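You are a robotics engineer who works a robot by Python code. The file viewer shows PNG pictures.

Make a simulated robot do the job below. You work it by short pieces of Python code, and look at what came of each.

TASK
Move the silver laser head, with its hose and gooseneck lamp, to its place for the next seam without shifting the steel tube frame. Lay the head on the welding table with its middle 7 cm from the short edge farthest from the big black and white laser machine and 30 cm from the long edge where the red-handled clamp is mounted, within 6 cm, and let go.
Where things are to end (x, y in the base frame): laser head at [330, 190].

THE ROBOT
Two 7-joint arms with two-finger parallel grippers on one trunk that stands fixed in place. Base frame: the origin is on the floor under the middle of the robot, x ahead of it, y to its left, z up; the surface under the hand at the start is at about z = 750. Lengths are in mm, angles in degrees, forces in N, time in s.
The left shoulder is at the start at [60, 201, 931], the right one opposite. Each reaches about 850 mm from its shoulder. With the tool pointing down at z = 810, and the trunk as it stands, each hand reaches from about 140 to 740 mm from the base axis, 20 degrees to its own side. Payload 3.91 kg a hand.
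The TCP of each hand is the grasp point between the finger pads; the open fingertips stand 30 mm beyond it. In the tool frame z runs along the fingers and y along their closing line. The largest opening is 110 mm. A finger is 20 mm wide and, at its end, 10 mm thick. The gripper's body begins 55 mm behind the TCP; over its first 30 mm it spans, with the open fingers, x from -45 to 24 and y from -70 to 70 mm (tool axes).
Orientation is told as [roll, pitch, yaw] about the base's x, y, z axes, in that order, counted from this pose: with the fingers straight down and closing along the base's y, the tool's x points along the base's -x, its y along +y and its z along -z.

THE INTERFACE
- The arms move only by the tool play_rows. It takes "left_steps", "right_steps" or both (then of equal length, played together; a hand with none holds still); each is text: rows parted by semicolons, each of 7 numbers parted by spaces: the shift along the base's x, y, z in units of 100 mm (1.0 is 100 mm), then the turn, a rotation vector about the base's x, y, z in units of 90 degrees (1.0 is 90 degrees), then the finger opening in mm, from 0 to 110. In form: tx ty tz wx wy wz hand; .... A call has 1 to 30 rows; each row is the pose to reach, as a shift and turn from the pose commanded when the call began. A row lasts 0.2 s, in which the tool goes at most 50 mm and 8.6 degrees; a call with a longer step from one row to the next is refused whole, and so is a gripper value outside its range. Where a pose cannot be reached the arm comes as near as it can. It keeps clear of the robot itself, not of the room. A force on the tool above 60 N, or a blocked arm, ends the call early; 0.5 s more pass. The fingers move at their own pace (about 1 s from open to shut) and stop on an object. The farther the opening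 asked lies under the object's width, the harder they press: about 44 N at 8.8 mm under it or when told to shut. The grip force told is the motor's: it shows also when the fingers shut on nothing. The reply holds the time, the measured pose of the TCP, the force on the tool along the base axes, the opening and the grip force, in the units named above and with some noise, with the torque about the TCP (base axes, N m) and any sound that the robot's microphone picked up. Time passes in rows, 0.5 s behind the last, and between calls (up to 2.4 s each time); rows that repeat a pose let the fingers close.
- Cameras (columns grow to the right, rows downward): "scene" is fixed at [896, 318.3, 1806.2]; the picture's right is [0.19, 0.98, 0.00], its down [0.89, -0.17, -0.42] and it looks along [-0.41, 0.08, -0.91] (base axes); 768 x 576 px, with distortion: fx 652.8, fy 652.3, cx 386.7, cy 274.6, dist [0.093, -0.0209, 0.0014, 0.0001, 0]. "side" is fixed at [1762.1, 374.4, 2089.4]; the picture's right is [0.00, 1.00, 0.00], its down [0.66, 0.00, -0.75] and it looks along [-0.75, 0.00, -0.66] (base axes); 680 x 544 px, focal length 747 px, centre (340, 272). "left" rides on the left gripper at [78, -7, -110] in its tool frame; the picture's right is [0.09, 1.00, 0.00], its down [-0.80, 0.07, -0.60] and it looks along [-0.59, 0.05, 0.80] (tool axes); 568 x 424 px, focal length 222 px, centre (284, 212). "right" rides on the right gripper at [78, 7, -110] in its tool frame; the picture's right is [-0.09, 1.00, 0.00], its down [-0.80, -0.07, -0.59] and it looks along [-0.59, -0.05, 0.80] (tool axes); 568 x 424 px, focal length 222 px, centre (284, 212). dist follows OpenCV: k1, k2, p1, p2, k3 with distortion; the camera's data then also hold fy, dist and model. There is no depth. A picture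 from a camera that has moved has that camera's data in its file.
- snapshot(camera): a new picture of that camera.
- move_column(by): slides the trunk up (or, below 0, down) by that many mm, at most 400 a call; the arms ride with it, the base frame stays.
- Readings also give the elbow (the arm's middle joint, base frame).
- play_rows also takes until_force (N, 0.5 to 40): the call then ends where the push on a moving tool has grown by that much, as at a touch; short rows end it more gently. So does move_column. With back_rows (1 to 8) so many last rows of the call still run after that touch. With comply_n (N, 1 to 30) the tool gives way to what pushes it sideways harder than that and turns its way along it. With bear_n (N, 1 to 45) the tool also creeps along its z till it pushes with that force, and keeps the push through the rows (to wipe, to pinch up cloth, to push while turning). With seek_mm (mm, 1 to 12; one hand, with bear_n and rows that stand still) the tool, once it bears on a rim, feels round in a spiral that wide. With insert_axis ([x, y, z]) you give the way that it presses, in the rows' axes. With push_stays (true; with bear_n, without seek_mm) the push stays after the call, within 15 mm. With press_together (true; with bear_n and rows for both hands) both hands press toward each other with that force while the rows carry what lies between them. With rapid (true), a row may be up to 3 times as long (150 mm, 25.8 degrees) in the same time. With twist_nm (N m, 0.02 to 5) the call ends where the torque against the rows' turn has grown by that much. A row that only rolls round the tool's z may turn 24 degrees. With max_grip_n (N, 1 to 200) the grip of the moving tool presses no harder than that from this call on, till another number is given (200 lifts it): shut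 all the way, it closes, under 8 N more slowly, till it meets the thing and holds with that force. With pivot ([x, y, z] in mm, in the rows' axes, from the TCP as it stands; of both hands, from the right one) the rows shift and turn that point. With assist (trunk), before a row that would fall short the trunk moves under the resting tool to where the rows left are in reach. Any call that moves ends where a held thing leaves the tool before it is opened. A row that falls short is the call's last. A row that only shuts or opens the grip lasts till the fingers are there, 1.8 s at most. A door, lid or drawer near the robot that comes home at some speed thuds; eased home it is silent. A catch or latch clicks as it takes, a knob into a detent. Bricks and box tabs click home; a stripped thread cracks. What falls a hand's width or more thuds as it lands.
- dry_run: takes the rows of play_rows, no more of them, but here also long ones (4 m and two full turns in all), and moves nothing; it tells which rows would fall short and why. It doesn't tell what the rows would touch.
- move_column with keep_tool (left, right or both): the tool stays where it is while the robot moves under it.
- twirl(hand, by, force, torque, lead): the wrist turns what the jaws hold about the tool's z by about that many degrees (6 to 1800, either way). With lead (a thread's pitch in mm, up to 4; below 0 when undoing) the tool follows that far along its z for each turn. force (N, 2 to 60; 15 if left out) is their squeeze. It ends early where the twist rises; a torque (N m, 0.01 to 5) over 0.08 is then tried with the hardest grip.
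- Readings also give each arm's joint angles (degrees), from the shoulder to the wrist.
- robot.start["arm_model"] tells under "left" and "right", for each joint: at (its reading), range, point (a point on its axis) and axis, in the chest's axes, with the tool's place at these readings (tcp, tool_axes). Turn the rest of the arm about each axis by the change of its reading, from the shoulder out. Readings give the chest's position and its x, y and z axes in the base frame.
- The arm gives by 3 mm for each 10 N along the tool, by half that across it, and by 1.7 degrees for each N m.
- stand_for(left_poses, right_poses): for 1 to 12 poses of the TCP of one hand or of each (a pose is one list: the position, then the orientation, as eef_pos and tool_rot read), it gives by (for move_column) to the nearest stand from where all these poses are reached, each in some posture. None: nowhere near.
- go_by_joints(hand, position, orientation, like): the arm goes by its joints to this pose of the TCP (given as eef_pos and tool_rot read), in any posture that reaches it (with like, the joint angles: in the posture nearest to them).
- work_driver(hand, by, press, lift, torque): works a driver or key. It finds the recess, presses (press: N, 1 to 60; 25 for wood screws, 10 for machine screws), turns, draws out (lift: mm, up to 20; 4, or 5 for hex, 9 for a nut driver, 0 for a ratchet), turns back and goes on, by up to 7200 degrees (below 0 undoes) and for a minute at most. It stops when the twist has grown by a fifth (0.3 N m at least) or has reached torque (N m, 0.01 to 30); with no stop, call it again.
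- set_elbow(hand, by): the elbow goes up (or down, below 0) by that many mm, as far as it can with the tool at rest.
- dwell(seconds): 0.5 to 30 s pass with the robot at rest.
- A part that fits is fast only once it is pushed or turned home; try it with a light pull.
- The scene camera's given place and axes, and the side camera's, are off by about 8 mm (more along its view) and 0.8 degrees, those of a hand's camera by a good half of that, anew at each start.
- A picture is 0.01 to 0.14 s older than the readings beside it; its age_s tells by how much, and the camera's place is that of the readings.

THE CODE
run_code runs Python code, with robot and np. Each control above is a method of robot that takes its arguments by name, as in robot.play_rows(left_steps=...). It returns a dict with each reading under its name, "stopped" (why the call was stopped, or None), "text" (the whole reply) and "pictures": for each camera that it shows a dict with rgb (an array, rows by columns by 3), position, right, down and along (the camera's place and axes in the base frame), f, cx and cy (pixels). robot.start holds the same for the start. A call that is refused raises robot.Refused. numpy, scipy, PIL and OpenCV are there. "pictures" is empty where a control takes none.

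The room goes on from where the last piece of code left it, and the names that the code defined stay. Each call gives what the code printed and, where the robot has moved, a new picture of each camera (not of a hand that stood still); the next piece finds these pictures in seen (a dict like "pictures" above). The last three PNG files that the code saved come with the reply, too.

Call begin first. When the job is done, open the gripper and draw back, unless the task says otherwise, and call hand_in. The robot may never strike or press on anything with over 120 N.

Request:
begin()

```text
The code runs in /workdir/runs/start0.
t: 0.0
left_eef_pos: [399.9, 320.6, 998.4]
left_tool_rot: [0.0, 0.2, 0.0]
left_force: [-0.4, -0.2, 0.2]
left_ft_torque: [0.02, 0.03, -0.01]
left_width: 110.1
left_gripper_force: 0.0
left_joint angles: [3.3, 5.0, 0.4, 92.2, -20.3, 82.2, -0.2]
left_elbow: [88.7, 316.5, 1246.1]
right_eef_pos: [444.5, -11.0, 996.8]
right_tool_rot: [-0.1, 0.0, 0.2]
right_force: [-0.9, 0.2, 0.8]
right_ft_torque: [0.02, 0.02, 0.0]
right_width: 110.1
right_gripper_force: 0.0
right_joint angles: [-38.8, 31.1, -5.3, 77.6, -13.9, 83.0, 37.0]
right_elbow: [195.5, -195.8, 1243.3]
trunk travel left (down, up): [-375.0, 215.0]
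chest position: [0.6, 0.3, 931.0]
chest axes: [[1.0, 0.0002, -0.0016], [-0.0002, 1.0, -0.0007], [0.0016, 0.0007, 1.0]]
at 0 s; pictures: scene, right, left, side
```

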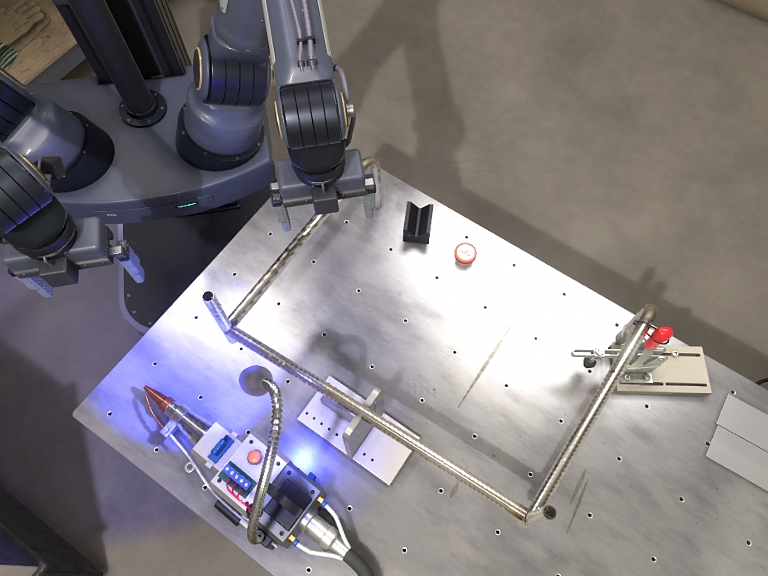

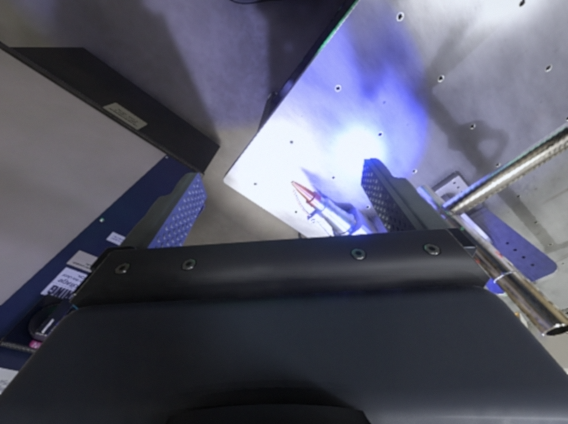

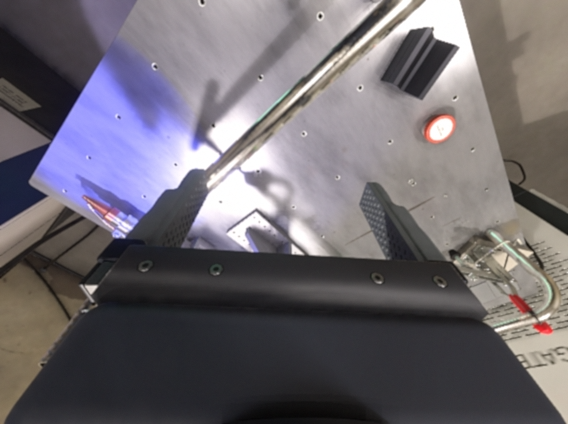

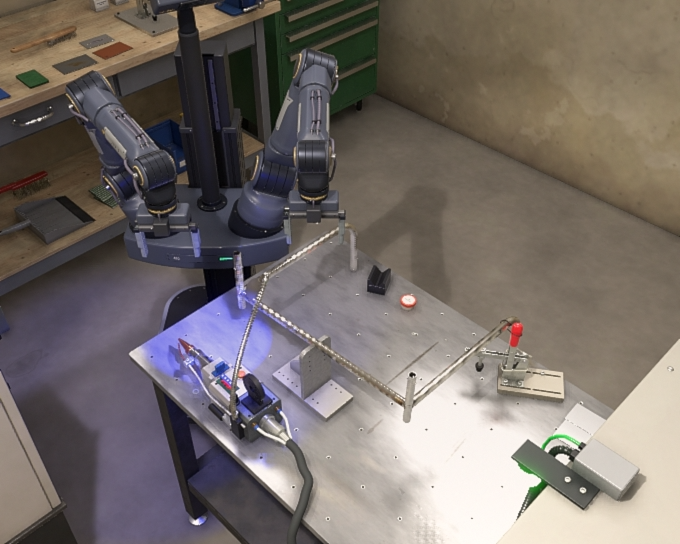

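```python
from PIL import Image
import cv2, json
S=robot.start
print(S.keys())
for k,v in S['pictures'].items():
    print(k,{a:(b if a!='rgb' else b.shape) for a,b in v.items()})
def up(img,box,s,name):
    im=Image.fromarray(img).crop(box); im=im.resize((int(im.width*s),int(im.height*s)),Image.LANCZOS); im.save(name)
up(S['pictures']['scene']['rgb'],(100,330,420,576),4,'a.png')
up(S['pictures']['side']['rgb'],(120,230,380,544),4,'b.png')
up(S['pictures']['scene']['rgb'],(0,0,768,576),2,'c.png')
print(S['arm_model'])
```

```text
dict_keys(['stopped', 'text', 't', 'left_eef_pos', 'left_tool_rot', 'left_force', 'left_ft_torque', 'left_width', 'left_gripper_force', 'left_joint angles', 'left_elbow', 'right_eef_pos', 'right_tool_rot', 'right_force', 'right_ft_torque', 'right_width', 'right_gripper_force', 'right_joint angles', 'right_elbow', 'trunk travel left (down, up)', 'chest position', 'chest axes', 'pictures', 'arm_model'])
scene {'position': array([ 896. ,  318.3, 1806.2]), 'right': array([0.1876, 0.9822, 0.    ]), 'down': array([ 0.8903, -0.1701, -0.4223]), 'along': array([-0.4148,  0.0793, -0.9064]), 'f': 652.8, 'cx': 386.7, 'cy': 274.6, 'fy': 652.3, 'dist': array([ 0.093 , -0.0209,  0.0014,  0.0001,  0.    ]), 'model': 'radial', 'age_s': 0.042, 'rgb': (576, 768, 3)}
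right {'position': array([ 365.3,   -4.1, 1108. ]), 'right': array([8.530e-02, 9.963e-01, 7.000e-04]), 'down': array([ 0.8018, -0.069 ,  0.5937]), 'along': array([ 0.5916, -0.0501, -0.8047]), 'f': 222.3, 'cx': 284.0, 'cy': 212.0, 'age_s': 0.02, 'rgb': (424, 568, 3)}
left {'position': array([ 322.9,  314.1, 1109. ]), 'right': array([-0.0896,  0.996 ,  0.001 ]), 'down': array([0.8023, 0.0716, 0.5927]), 'along': array([ 0.5902,  0.054 , -0.8055]), 'f': 222.3, 'cx': 284.0, 'cy': 212.0, 'age_s': 0.044, 'rgb': (424, 568, 3)}
side {'position': array([1762.1,  374.4, 2089.4]), 'right': array([0., 1., 0.]), 'down': array([ 0.6639,  0.    , -0.7479]), 'along': array([-0.7479,  0.    , -0.6639]), 'f': 747.3, 'cx': 340.0, 'cy': 272.0, 'age_s': 0.037, 'rgb': (544, 680, 3)}
{'left': {'at': [3.29, 4.98, 0.45, 92.21, -20.26, 82.25, -0.18], 'range': [[-129.0, 129.0], [-84.0, 118.0], [-147.0, 147.0], [2.0, 152.0], [-164.0, 164.0], [-115.0, 115.0], [-172.0, 172.0]], 'point': [[58.8, 145.6, -150.8], [58.5, 200.7, 0.5], [67.2, 235.8, 95.2], [87.3, 317.5, 316.3], [186.3, 317.9, 303.1], [396.6, 318.6, 274.9], [396.7, 318.6, 204.9]], 'axis': [[-0.0015, 0.3422, 0.9396], [-0.0568, 0.9381, -0.3417], [-0.0851, -0.3456, -0.9345], [-0.0491, 0.9382, -0.3425], [-0.9912, -0.0034, 0.1328], [-0.0033, 1.0, 0.0007], [-0.0022, -0.0007, 1.0]], 'slides': [False, False, False, False, False, False, False], 'tcp': [397.0, 318.7, 69.9], 'tool_axes': [[-1.0, -0.0001, -0.0022], [-0.0001, 1.0, 0.0007], [0.0022, 0.0007, -1.0]]}, 'right': {'at': [-38.75, 31.07, -5.32, 77.6, -13.87, 83.02, 36.95], 'range': [[-129.0, 129.0], [-84.0, 118.0], [-147.0, 147.0], [2.0, 152.0], [-164.0, 164.0], [-115.0, 115.0], [-172.0, 172.0]], 'point': [[58.8, -146.8, -151.0], [58.5, -202.1, 0.2], [99.2, -201.2, 93.1], [194.1, -199.0, 309.8],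 [273.3, -139.3, 297.9], [441.5, -12.5, 272.8], [441.7, -12.4, 202.8]], 'axis': [[0.0015, 0.3436, -0.9391], [-0.6264, 0.7324, 0.267], [0.4011, 0.0091, 0.916], [-0.5617, 0.7924, 0.238], [0.7929, 0.5977, -0.1186], [-0.6019, 0.7985, -0.0001], [0.0023, 0.0017, -1.0]], 'slides': [False, False, False, False, False, False, False], 'tcp': [442.0, -12.2, 67.8], 'tool_axes': [[-1.0, -0.001, -0.0023], [-0.001, 1.0, 0.0016], [0.0023, 0.0017, -1.0]]}}
at 0 s; pictures: a.png, b.png, c.png
```

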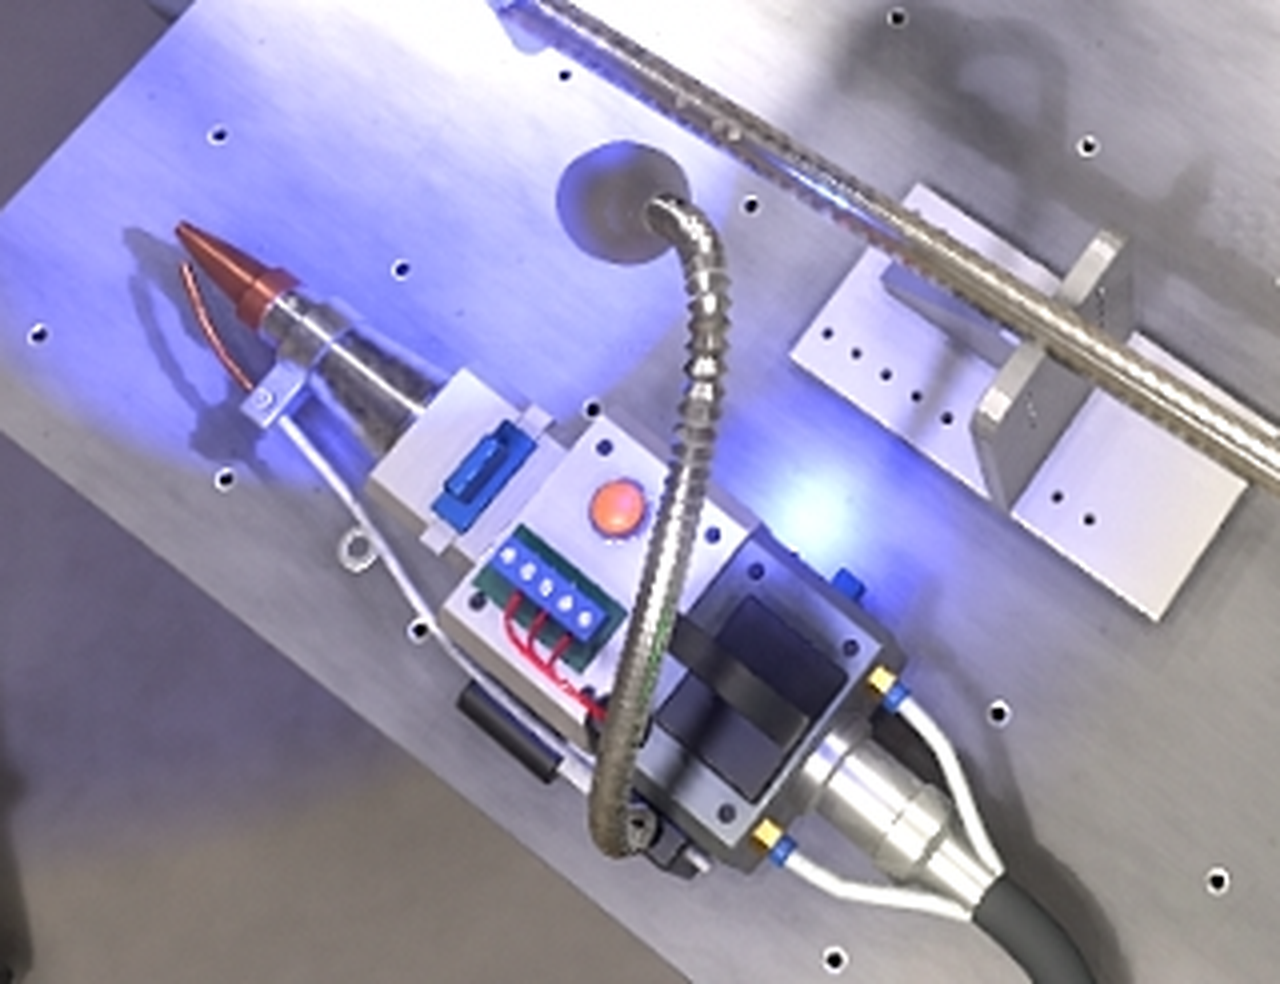

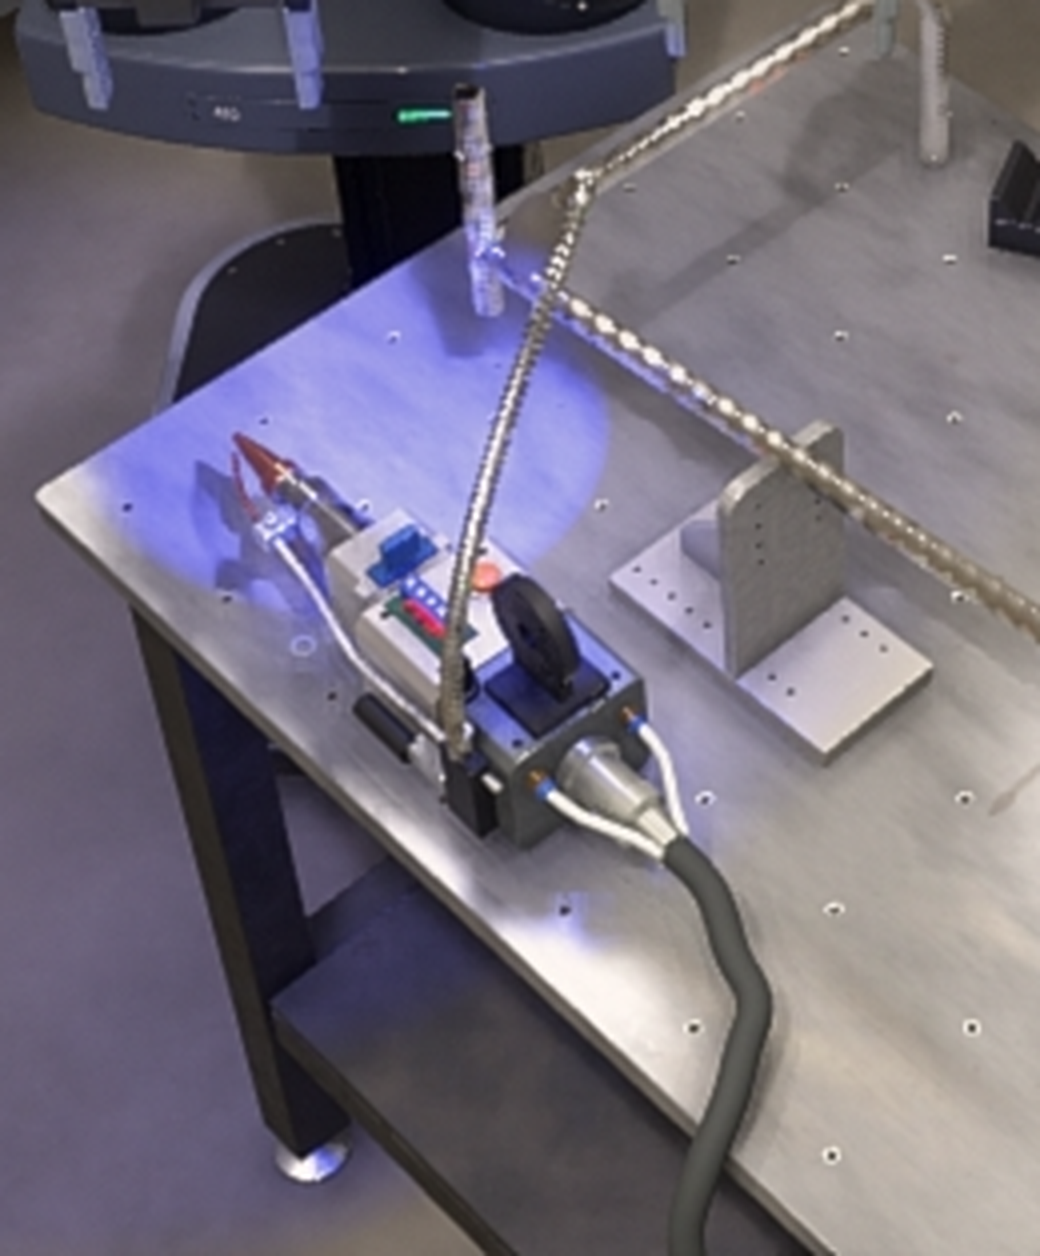

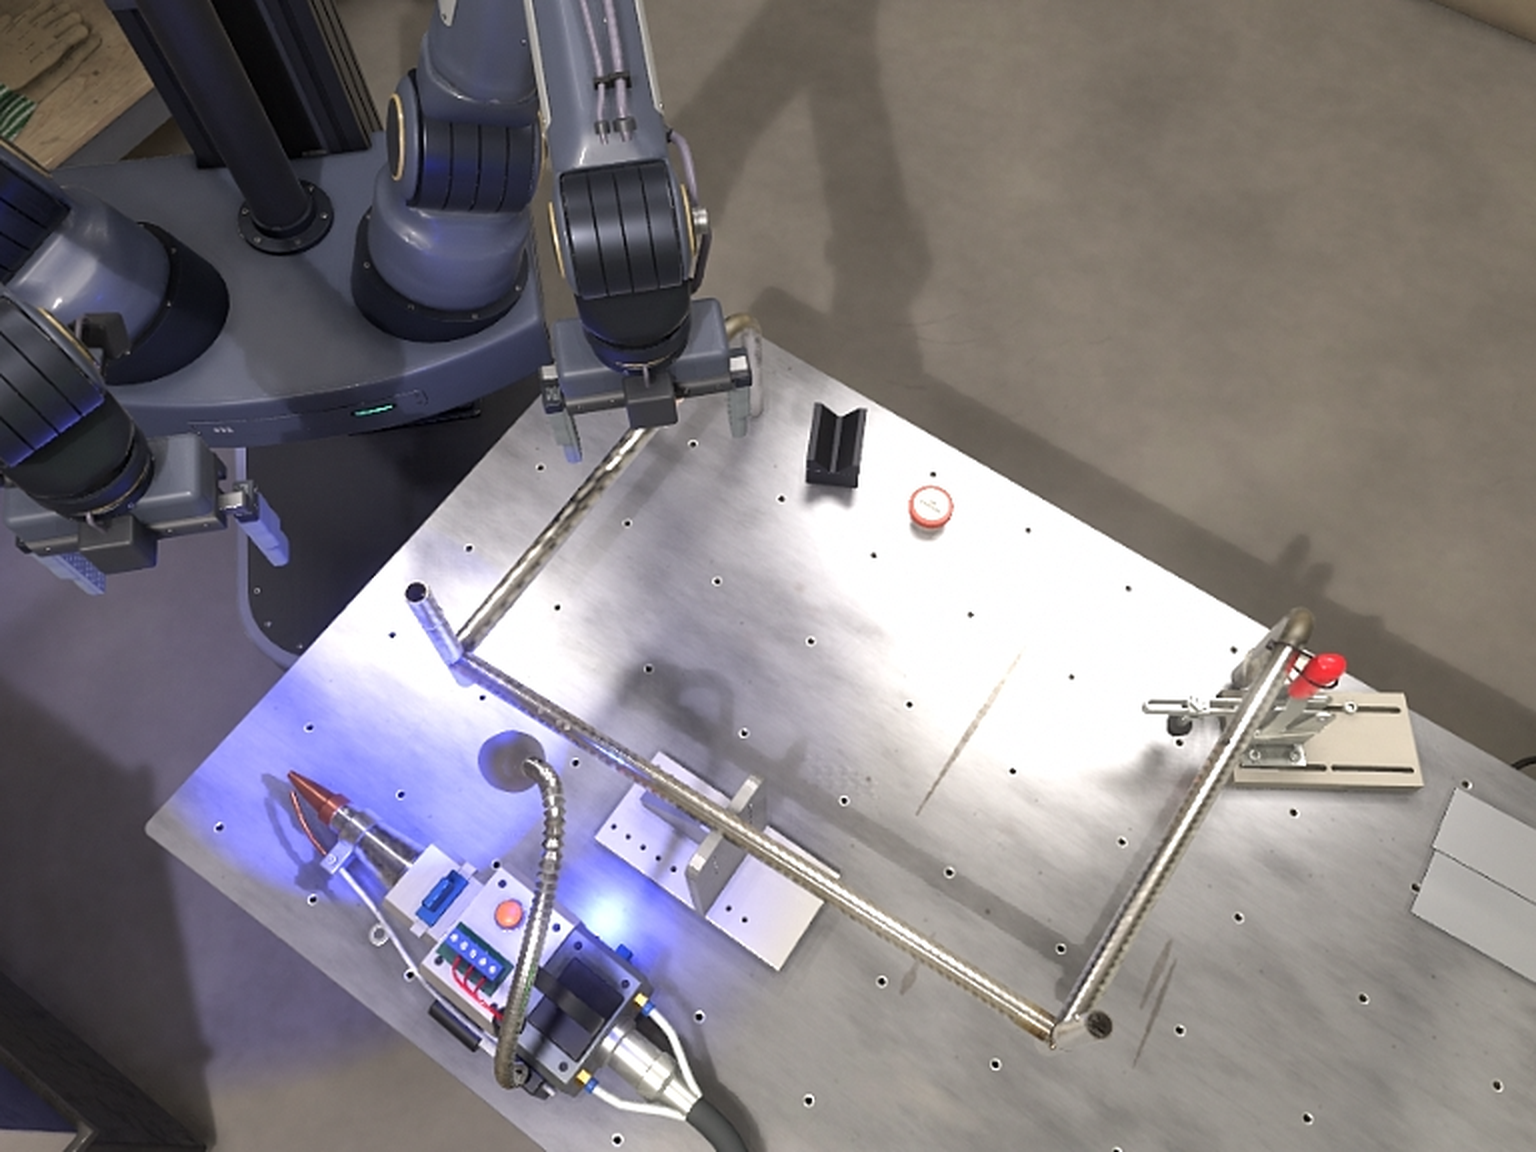

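```python
def ray(c,u,v):
    if 'dist' in c:
        K=np.array([[c['f'],0,c['cx']],[0,c.get('fy',c['f']),c['cy']],[0,0,1]])
        x,y=cv2.undistortPoints(np.array([[[u,v]]],float),K,np.array(c['dist'],float)).ravel()
    else:
        x=(u-c['cx'])/c['f']; y=(v-c['cy'])/c['f']
    d=np.array(c['along'])+x*np.array(c['right'])+y*np.array(c['down'])
    return np.array(c['position'],float), d/np.linalg.norm(d)
def onz(c,u,v,z=750):
    p,d=ray(c,u,v); return p+d*(z-p[2])/d[2]
def tri(*obs):
    A=np.zeros((3,3));b=np.zeros(3);R=[]
    for c,u,v in obs:
        p,d=ray(c,u,v);M=np.eye(3)-np.outer(d,d);A+=M;b+=M@p;R.append((p,M))
    X=np.linalg.solve(A,b)
    return X.round(1),[round(float(np.linalg.norm(M@(X-p))),1) for p,M in R]
def proj(c,X):
    q=np.array(X,float)-c['position']
    x=q@c['right']/(q@c['along']); y=q@c['down']/(q@c['along'])
    if 'dist' in c:
        k1,k2,p1,p2,k3=c['dist'];r2=x*x+y*y;f=1+k1*r2+k2*r2*r2+k3*r2**3
        x,y=x*f+2*p1*x*y+p2*(r2+2*x*x), y*f+p1*(r2+2*y*y)+2*p2*x*y
    return np.array([c['cx']+c['f']*x, c['cy']+c.get('fy',c['f'])*y])
P0=S['pictures']; sc=P0['scene']; sd=P0['side']
A=lambda u,v:(sc,100+u/4,330+v/4)
B=lambda u,v:(sd,120+u/4,230+v/4)
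print('corner',tri((sc,73,414),B(37,494)),onz(sc,73,414),onz(*B(37,494)))
print('nozzle',tri(A(180,226),B(236,436)))
print('button',tri(A(617,508),B(485,575)))
print('hose root',tri(A(988,895),B(675,850)))
print('lamp top',tri(A(665,207),B(583,180)))
print('post1 top',tri((sc,208.5,296.5),B(468,92)))
print('plate corners',tri(A(790,355),B(610,580)),tri(A(1157,618),B(826,755)),tri(A(1248,485),B(932,662)))
print('post2 top',tri((sc,549.5,512.5),(sd,412,375)))
print('red handle',tri((sc,664,333),(sd,517,327)))
print('red cap',tri((sc,465.5,253),(sd,408,299)))
print('other corner',onz(sc,376,164),onz(sd,345,222))
print('target px',proj(sc,[330,190,750]),proj(sd,[330,190,750]))
up(sd['rgb'],(0,0,680,544),2.2,'a.png')
up(P0['left']['rgb'],(0,0,568,424),2.5,'b.png')
up(P0['right']['rgb'],(0,0,568,424),2.5,'c.png')
```

```text
corner (array([ 562.7, -123. ,  764. ]), [3.7, 3.7]) [ 558.96452994 -124.92566255  750.        ] [ 548.41699284 -132.30522658  750.        ]
nozzle (array([ 5.551e+02, -1.000e-01,  8.065e+02]), [3.5, 3.5])
button (array([704.6, 163.7, 857.6]), [1.8, 1.8])
hose root (array([848.6, 270.4, 811.2]), [1.1, 1.1])
lamp top (array([ 683.6,  229.5, 1124.3]), [1.1, 1.1])
post1 top (array([ 542.1,  158.2, 1059.9]), [3.8, 3.8])
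plate corners (array([645.7, 222.8, 784.8]), [2.1, 2.1]) (array([767.8, 346. , 784.1]), [0.7, 0.7]) (array([732., 395., 817.]), [7.5, 7.5])
post2 top (array([ 859.5,  507. , 1034.8]), [0.2, 0.2])
red handle (array([663.8, 745.7, 959.1]), [1.1, 1.1])
red cap (array([429.1, 542.7, 817.5]), [0.8, 0.8])
other corner [176.80877494 434.70339299 750.        ] [ 33.31242702 388.99876386 750.        ]
target px [258.00586836 254.66902274] [269.70338524 291.42918757]
at 0 s; pictures: a.png, b.png, c.png
```

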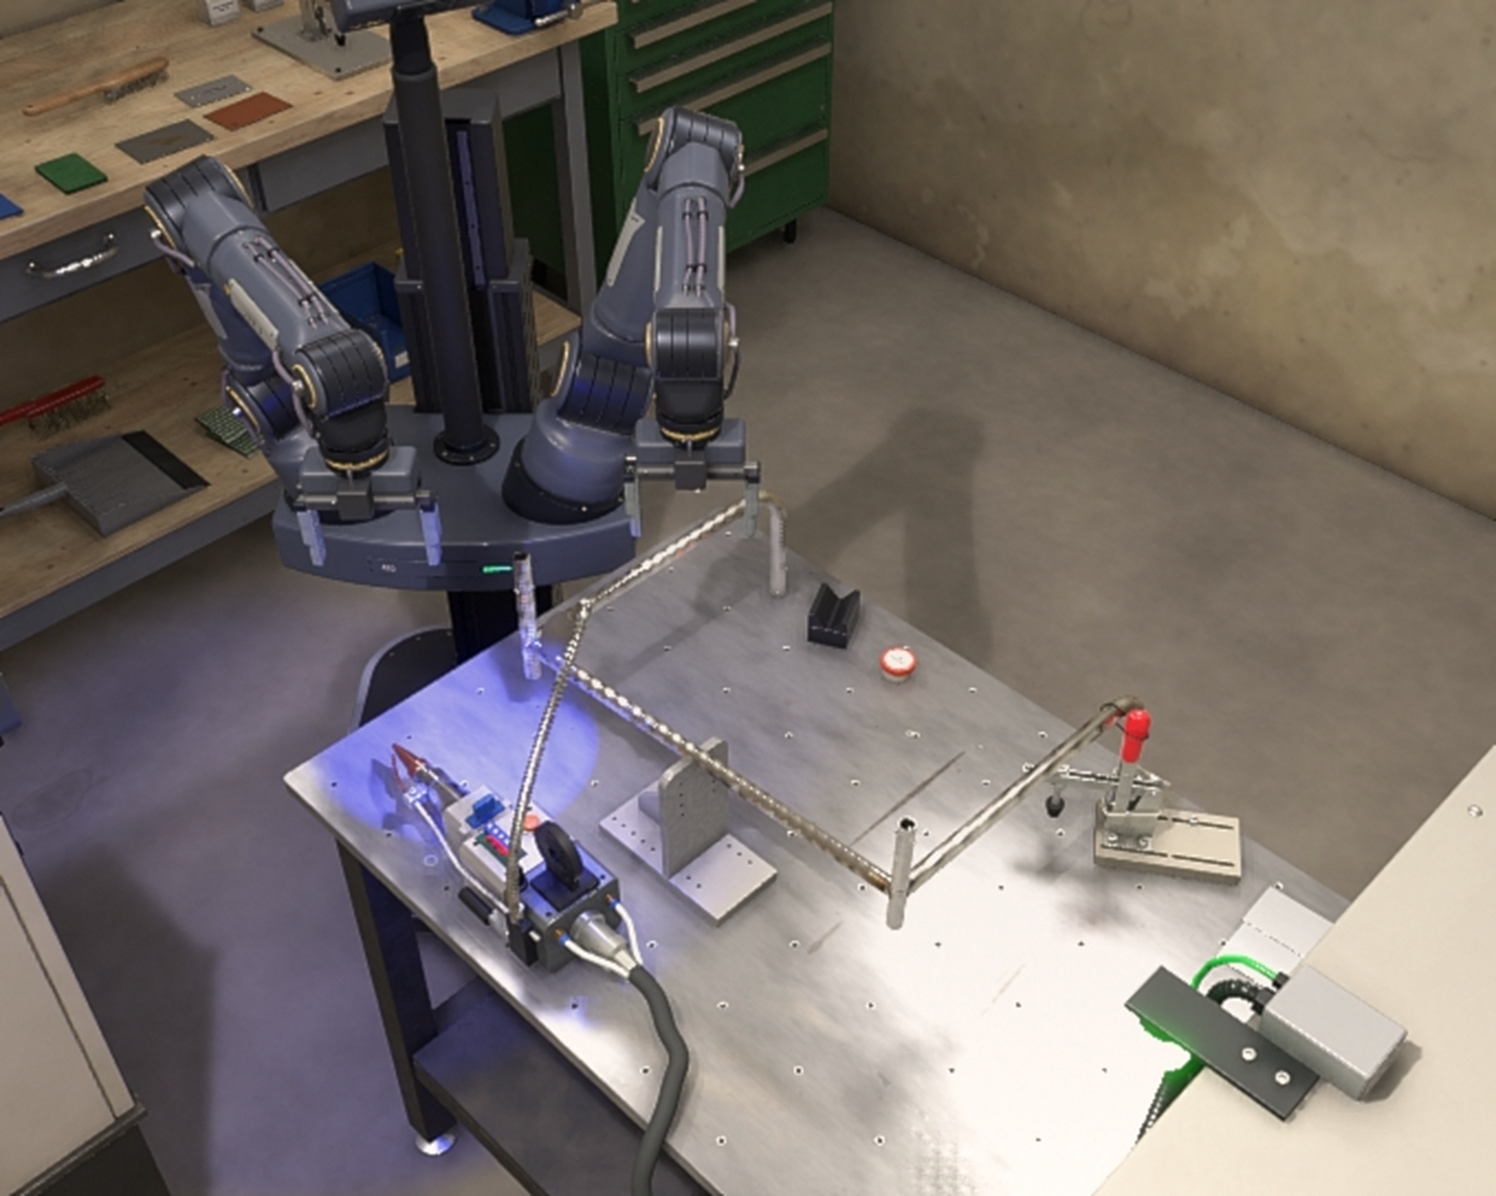

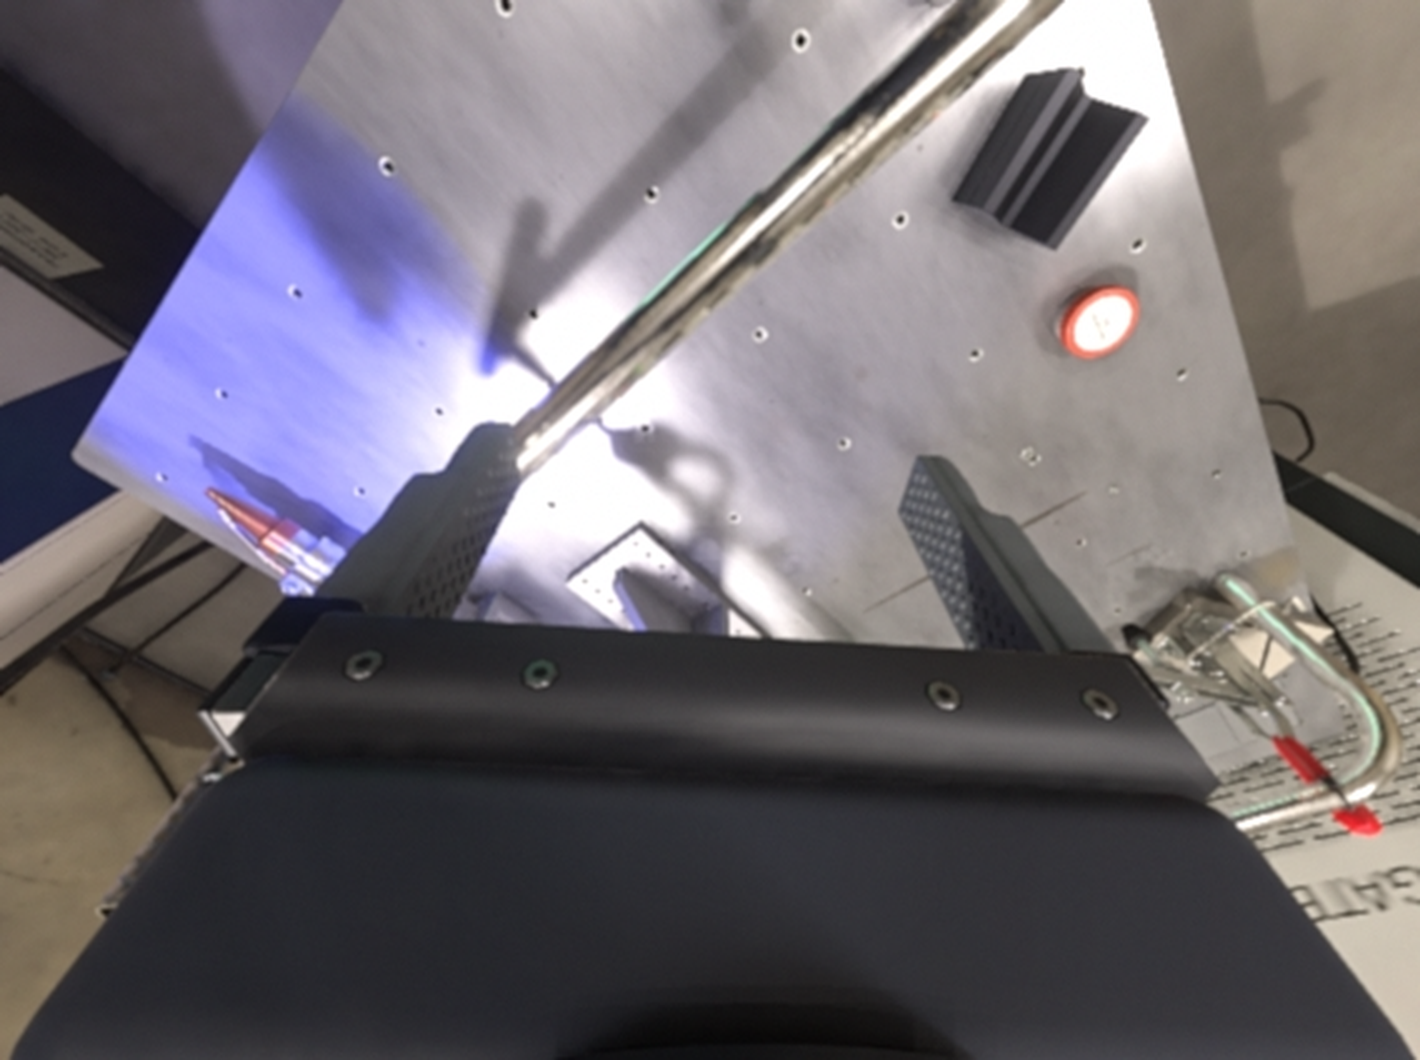

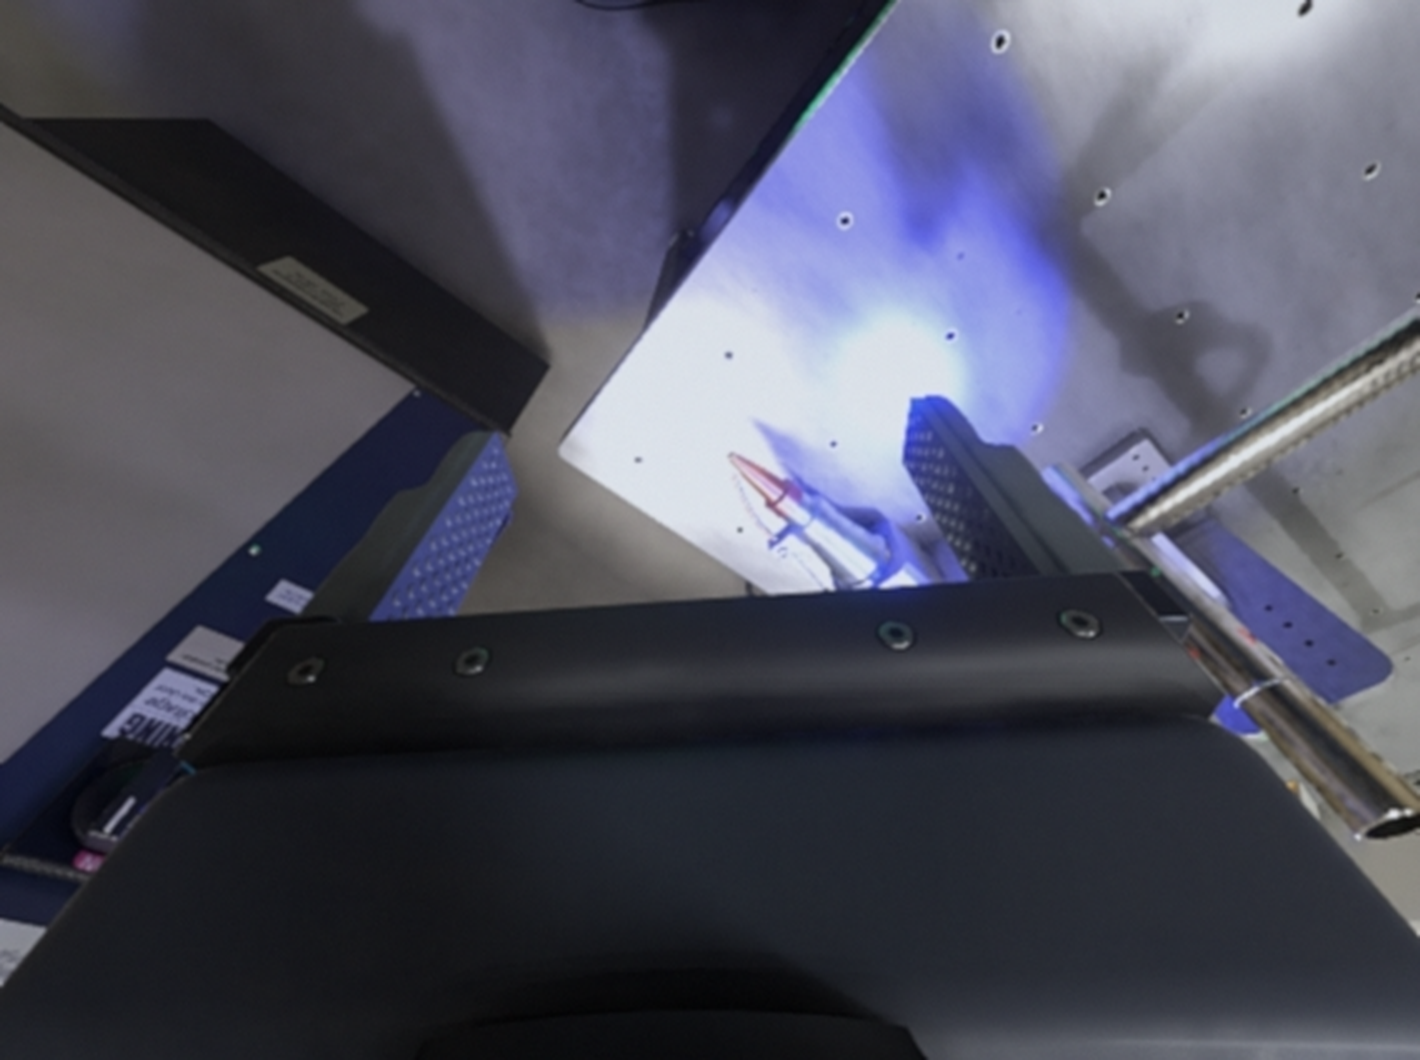

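```python
from scipy.spatial.transform import Rotation as Rot
R0=np.diag([-1.,1,-1])
def Rof(rpy): return Rot.from_euler('xyz',rpy,degrees=True).as_matrix()@R0
def rpyof(R): return Rot.from_matrix(R@R0.T).as_euler('xyz',degrees=True)
last=S
def show(r,hands=('left','right')):
    print('t',r['t'],'stopped',r['stopped'],'chest',r.get('chest position'))
    for h in hands:
        print(h,'pos',r[h+'_eef_pos'],'rot',r[h+'_tool_rot'],'F',r[h+'_force'],'T',r[h+'_ft_torque'],'w',r[h+'_width'],'g',r[h+'_gripper_force'],'q',r[h+'_joint angles'],'elb',r[h+'_elbow'])
r=robot.move_column(by=200); last=r
print(r['text'])
```

```text
t: 3.0
left_eef_pos: [401.4, 321.9, 1198.7]
left_tool_rot: [-0.1, 0.2, 0.0]
left_force: [0.0, 0.5, 0.1]
left_ft_torque: [-0.01, -0.01, 0.0]
left_width: 110.1
left_gripper_force: 0.0
left_joint angles: [3.8, 5.0, 1.0, 92.0, -20.3, 82.5, -0.2]
left_elbow: [89.1, 320.6, 1443.7]
right_eef_pos: [444.6, -10.8, 1196.6]
right_tool_rot: [-0.1, 0.1, 0.2]
right_force: [0.0, 0.1, -0.3]
right_ft_torque: [0.01, -0.03, 0.0]
right_width: 110.1
right_gripper_force: 0.1
right_joint angles: [-38.9, 31.1, -5.5, 77.5, -13.8, 83.2, 36.9]
right_elbow: [195.8, -196.3, 1441.6]
trunk travel left (down, up): [-575.0, 15.0]
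chest position: [1.8, -0.2, 1129.9]
chest axes: [[1.0, 0.0, -0.0016], [0.0, 1.0, -0.0008], [0.0016, 0.0008, 1.0]]
at 3 s; pictures: scene, right, left, side
```

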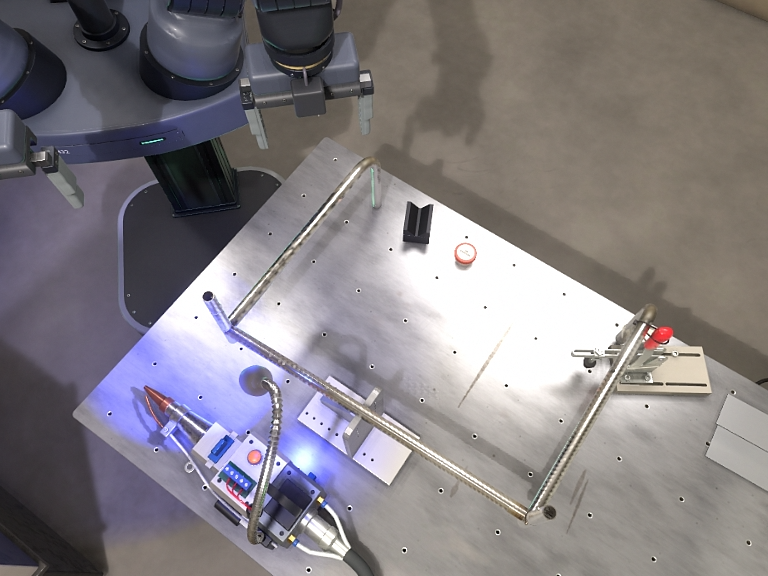

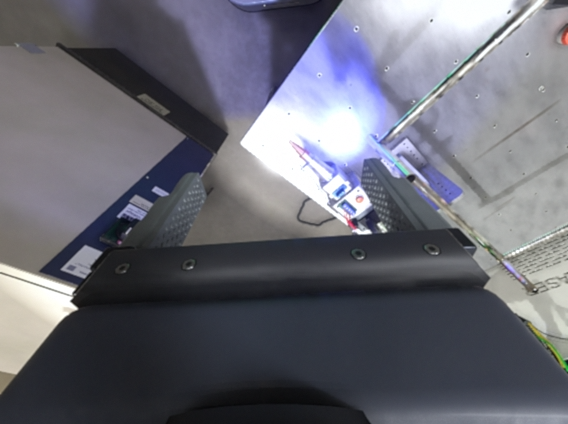

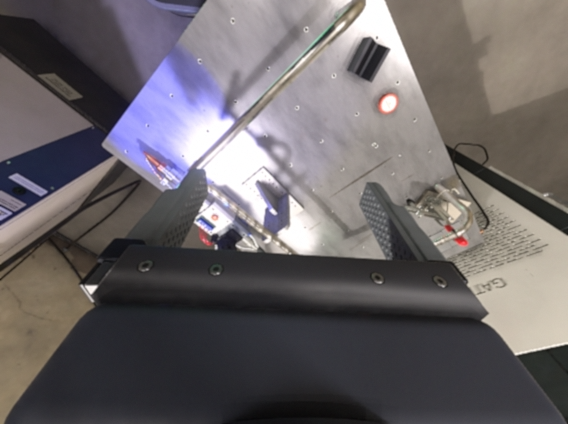

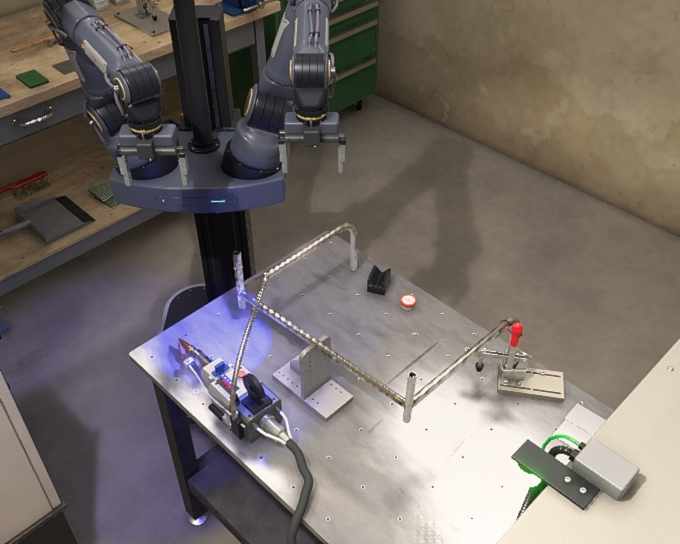

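```python
P1=dict(seen)
CMD={}
def sync(r,hands=('left','right')):
    for h in hands:
        CMD[h]=dict(p=np.array(r[h+'_eef_pos'],float),R=Rof(r[h+'_tool_rot']),w=CMD.get(h,{}).get('w',110))
sync(last)
def rows_for(h,poses):
    c=CMD[h]; out=[]
    for p,R,w in poses:
        t=(np.array(p)-c['p'])/100; rv=Rot.from_matrix(R@c['R'].T).as_rotvec(degrees=True)/90
        out.append(' '.join('%.5f'%x for x in list(t)+list(rv))+' %.1f'%w)
    return '; '.join(out)
def interp(h,p=None,R=None,w=None,n=None,v=30,wv=5,smooth=False):
    c=CMD[h]; p=c['p'] if p is None else np.array(p,float); R=c['R'] if R is None else R; w=c['w'] if w is None else w
    rv=Rot.from_matrix(R@c['R'].T).as_rotvec()
    if n is None: n=int(max(1,np.ceil(np.linalg.norm(p-c['p'])/v),np.ceil(np.degrees(np.linalg.norm(rv))/wv)))
    ss=np.arange(1,n+1)/n
    if smooth: ss=0.5-0.5*np.cos(np.pi*ss)
    return [(c['p']+(p-c['p'])*s,Rot.from_rotvec(rv*s).as_matrix()@c['R'],w) for s in ss]
def play(left=None,right=None,dry=False,**kw):
    global last
    a={}
    if left is not None and right is not None:
        n=max(len(left),len(right)); left=left+[left[-1]]*(n-len(left)); right=right+[right[-1]]*(n-len(right))
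    if left is not None: a['left_steps']=rows_for('left',left)
    if right is not None: a['right_steps']=rows_for('right',right)
    if dry:
        r=robot.dry_run(**a); return r
    r=robot.play_rows(**a,**kw); last=r
    for h,ps in (('left',left),('right',right)):
        if ps is None: continue
        CMD[h]=dict(p=np.array(ps[-1][0],float),R=ps[-1][1],w=ps[-1][2])
        err=np.linalg.norm(CMD[h]['p']-np.array(r[h+'_eef_pos']))
        if r['stopped'] or err>15:
            print('!! resync',h,'err',err, r['stopped']); print(r['text']); sync(r,(h,))
    return r
L=interp('left',[560,330,1260],Rof([0,-35,-20]))
Rr=interp('right',[600,-80,1200],Rof([0,-40,30]))
print(play(L,Rr,dry=True)['text'])
```

```text
every row is in reach
at 3 s; pictures: scene, side
```

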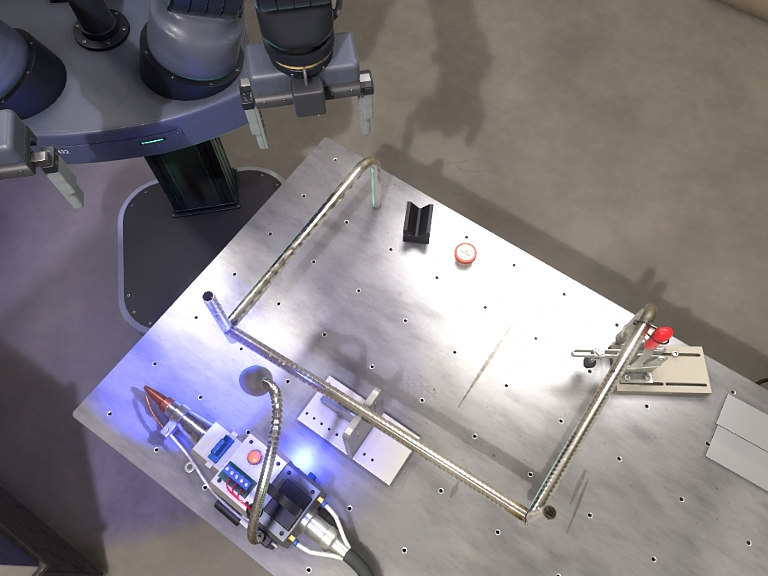

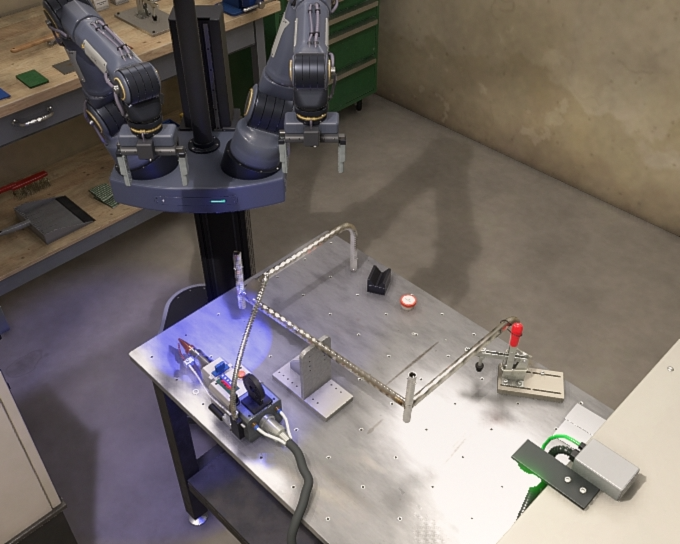

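```python
r=play(L,Rr); show(r)
P2=r['pictures']; print(P2.keys())
P2={k:robot.snapshot(camera=k)['pictures'][k] for k in ('left','right')}
up(P2['left']['rgb'],(0,0,568,280),2.7,'a.png')
up(P2['right']['rgb'],(0,0,568,280),2.7,'b.png')
```

```text
t 6.3 stopped None chest [2.1, -0.5, 1129.9]
left pos [558.3, 327.2, 1261.2] rot [0.1, -35.2, -19.9] F [0.1, -0.1, 1.1] T [0.0, -0.04, -0.03] w 110.1 g 0.2 q [10.9, 13.1, 4.0, 75.3, -2.8, 58.1, -32.4] elb [137.6, 326.6, 1431.8]
right pos [601.3, -81.8, 1200.7] rot [0.2, -40.1, 30.1] F [0.2, 0.3, -0.5] T [0.0, 0.01, 0.01] w 110.1 g 0.0 q [-14.9, 26.3, 2.9, 83.5, -13.7, 37.6, -10.8] elb [204.2, -268.4, 1428.1]
dict_keys([])
at 6 s; pictures: scene, right, left, side, a.png, b.png
```

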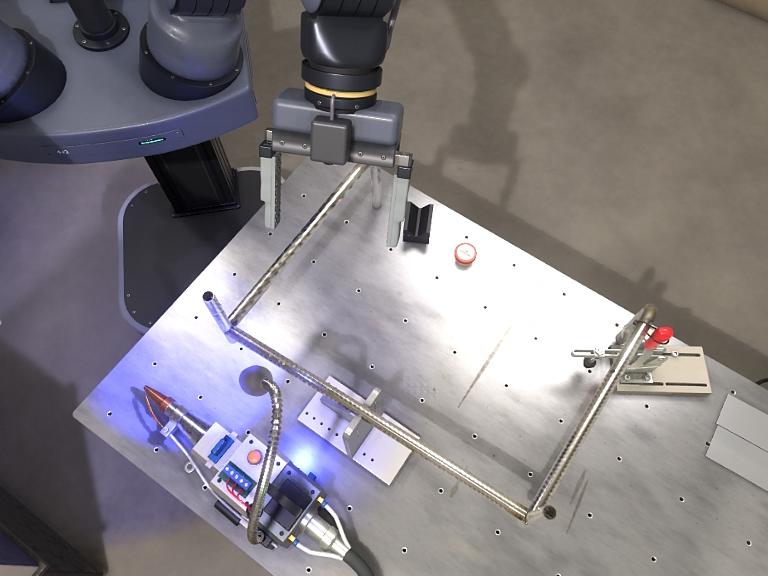

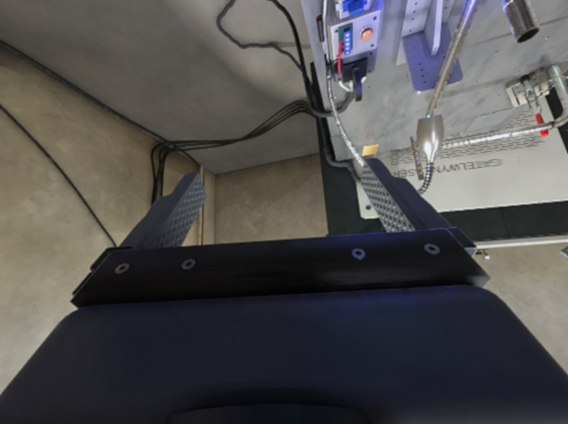

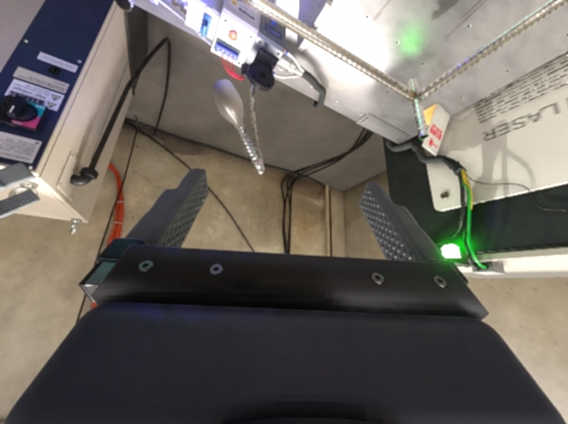

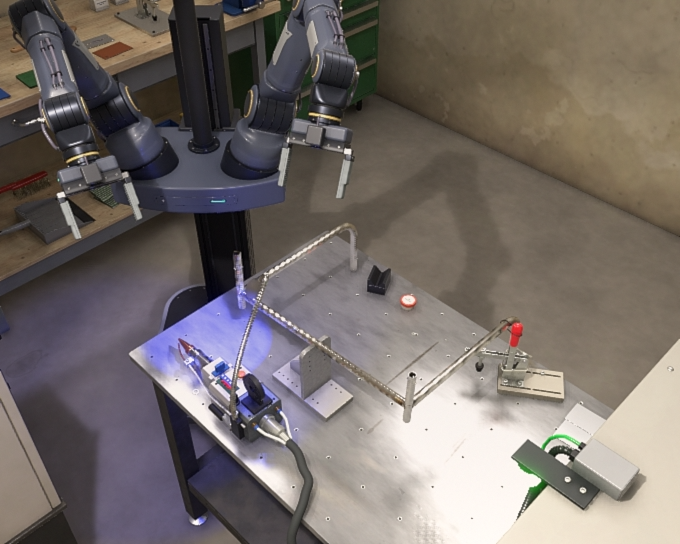

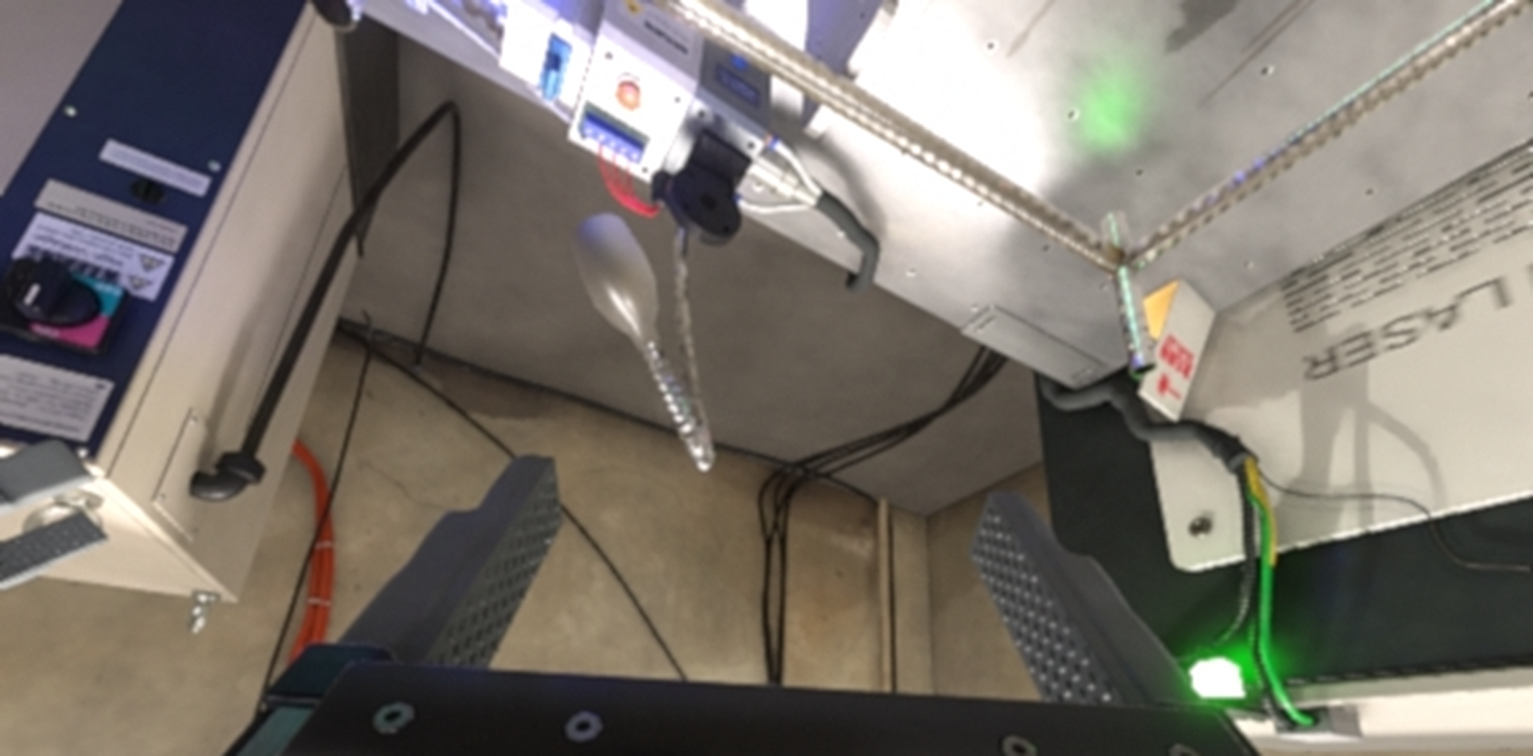

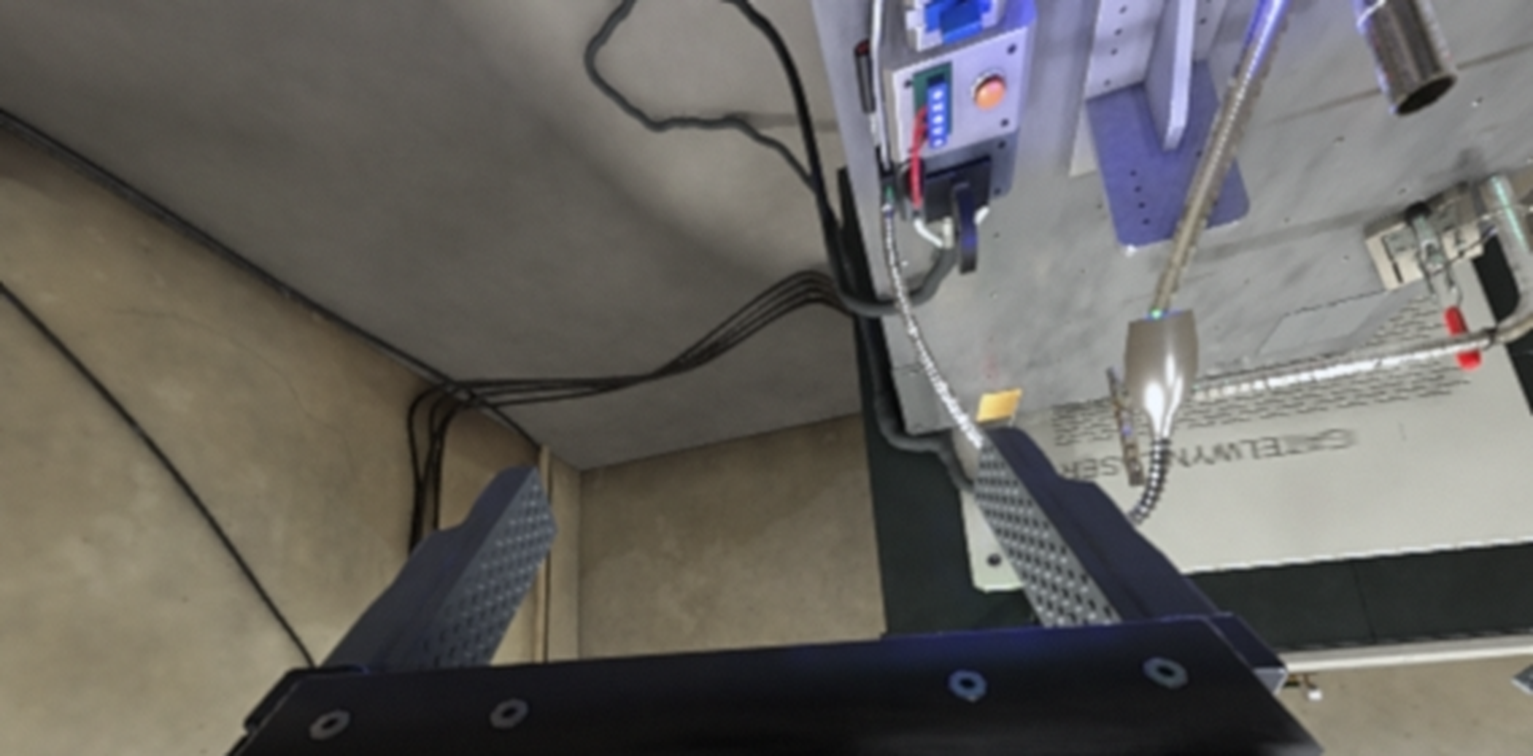

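```python
up(P1['right']['rgb'],(0,0,568,340),2.7,'a.png')
up(P1['left']['rgb'],(0,0,568,340),2.7,'b.png')
up(P2['left']['rgb'],(0,0,284,280),4,'c.png')
```

```text
at 6 s; pictures: a.png, b.png, c.png
```

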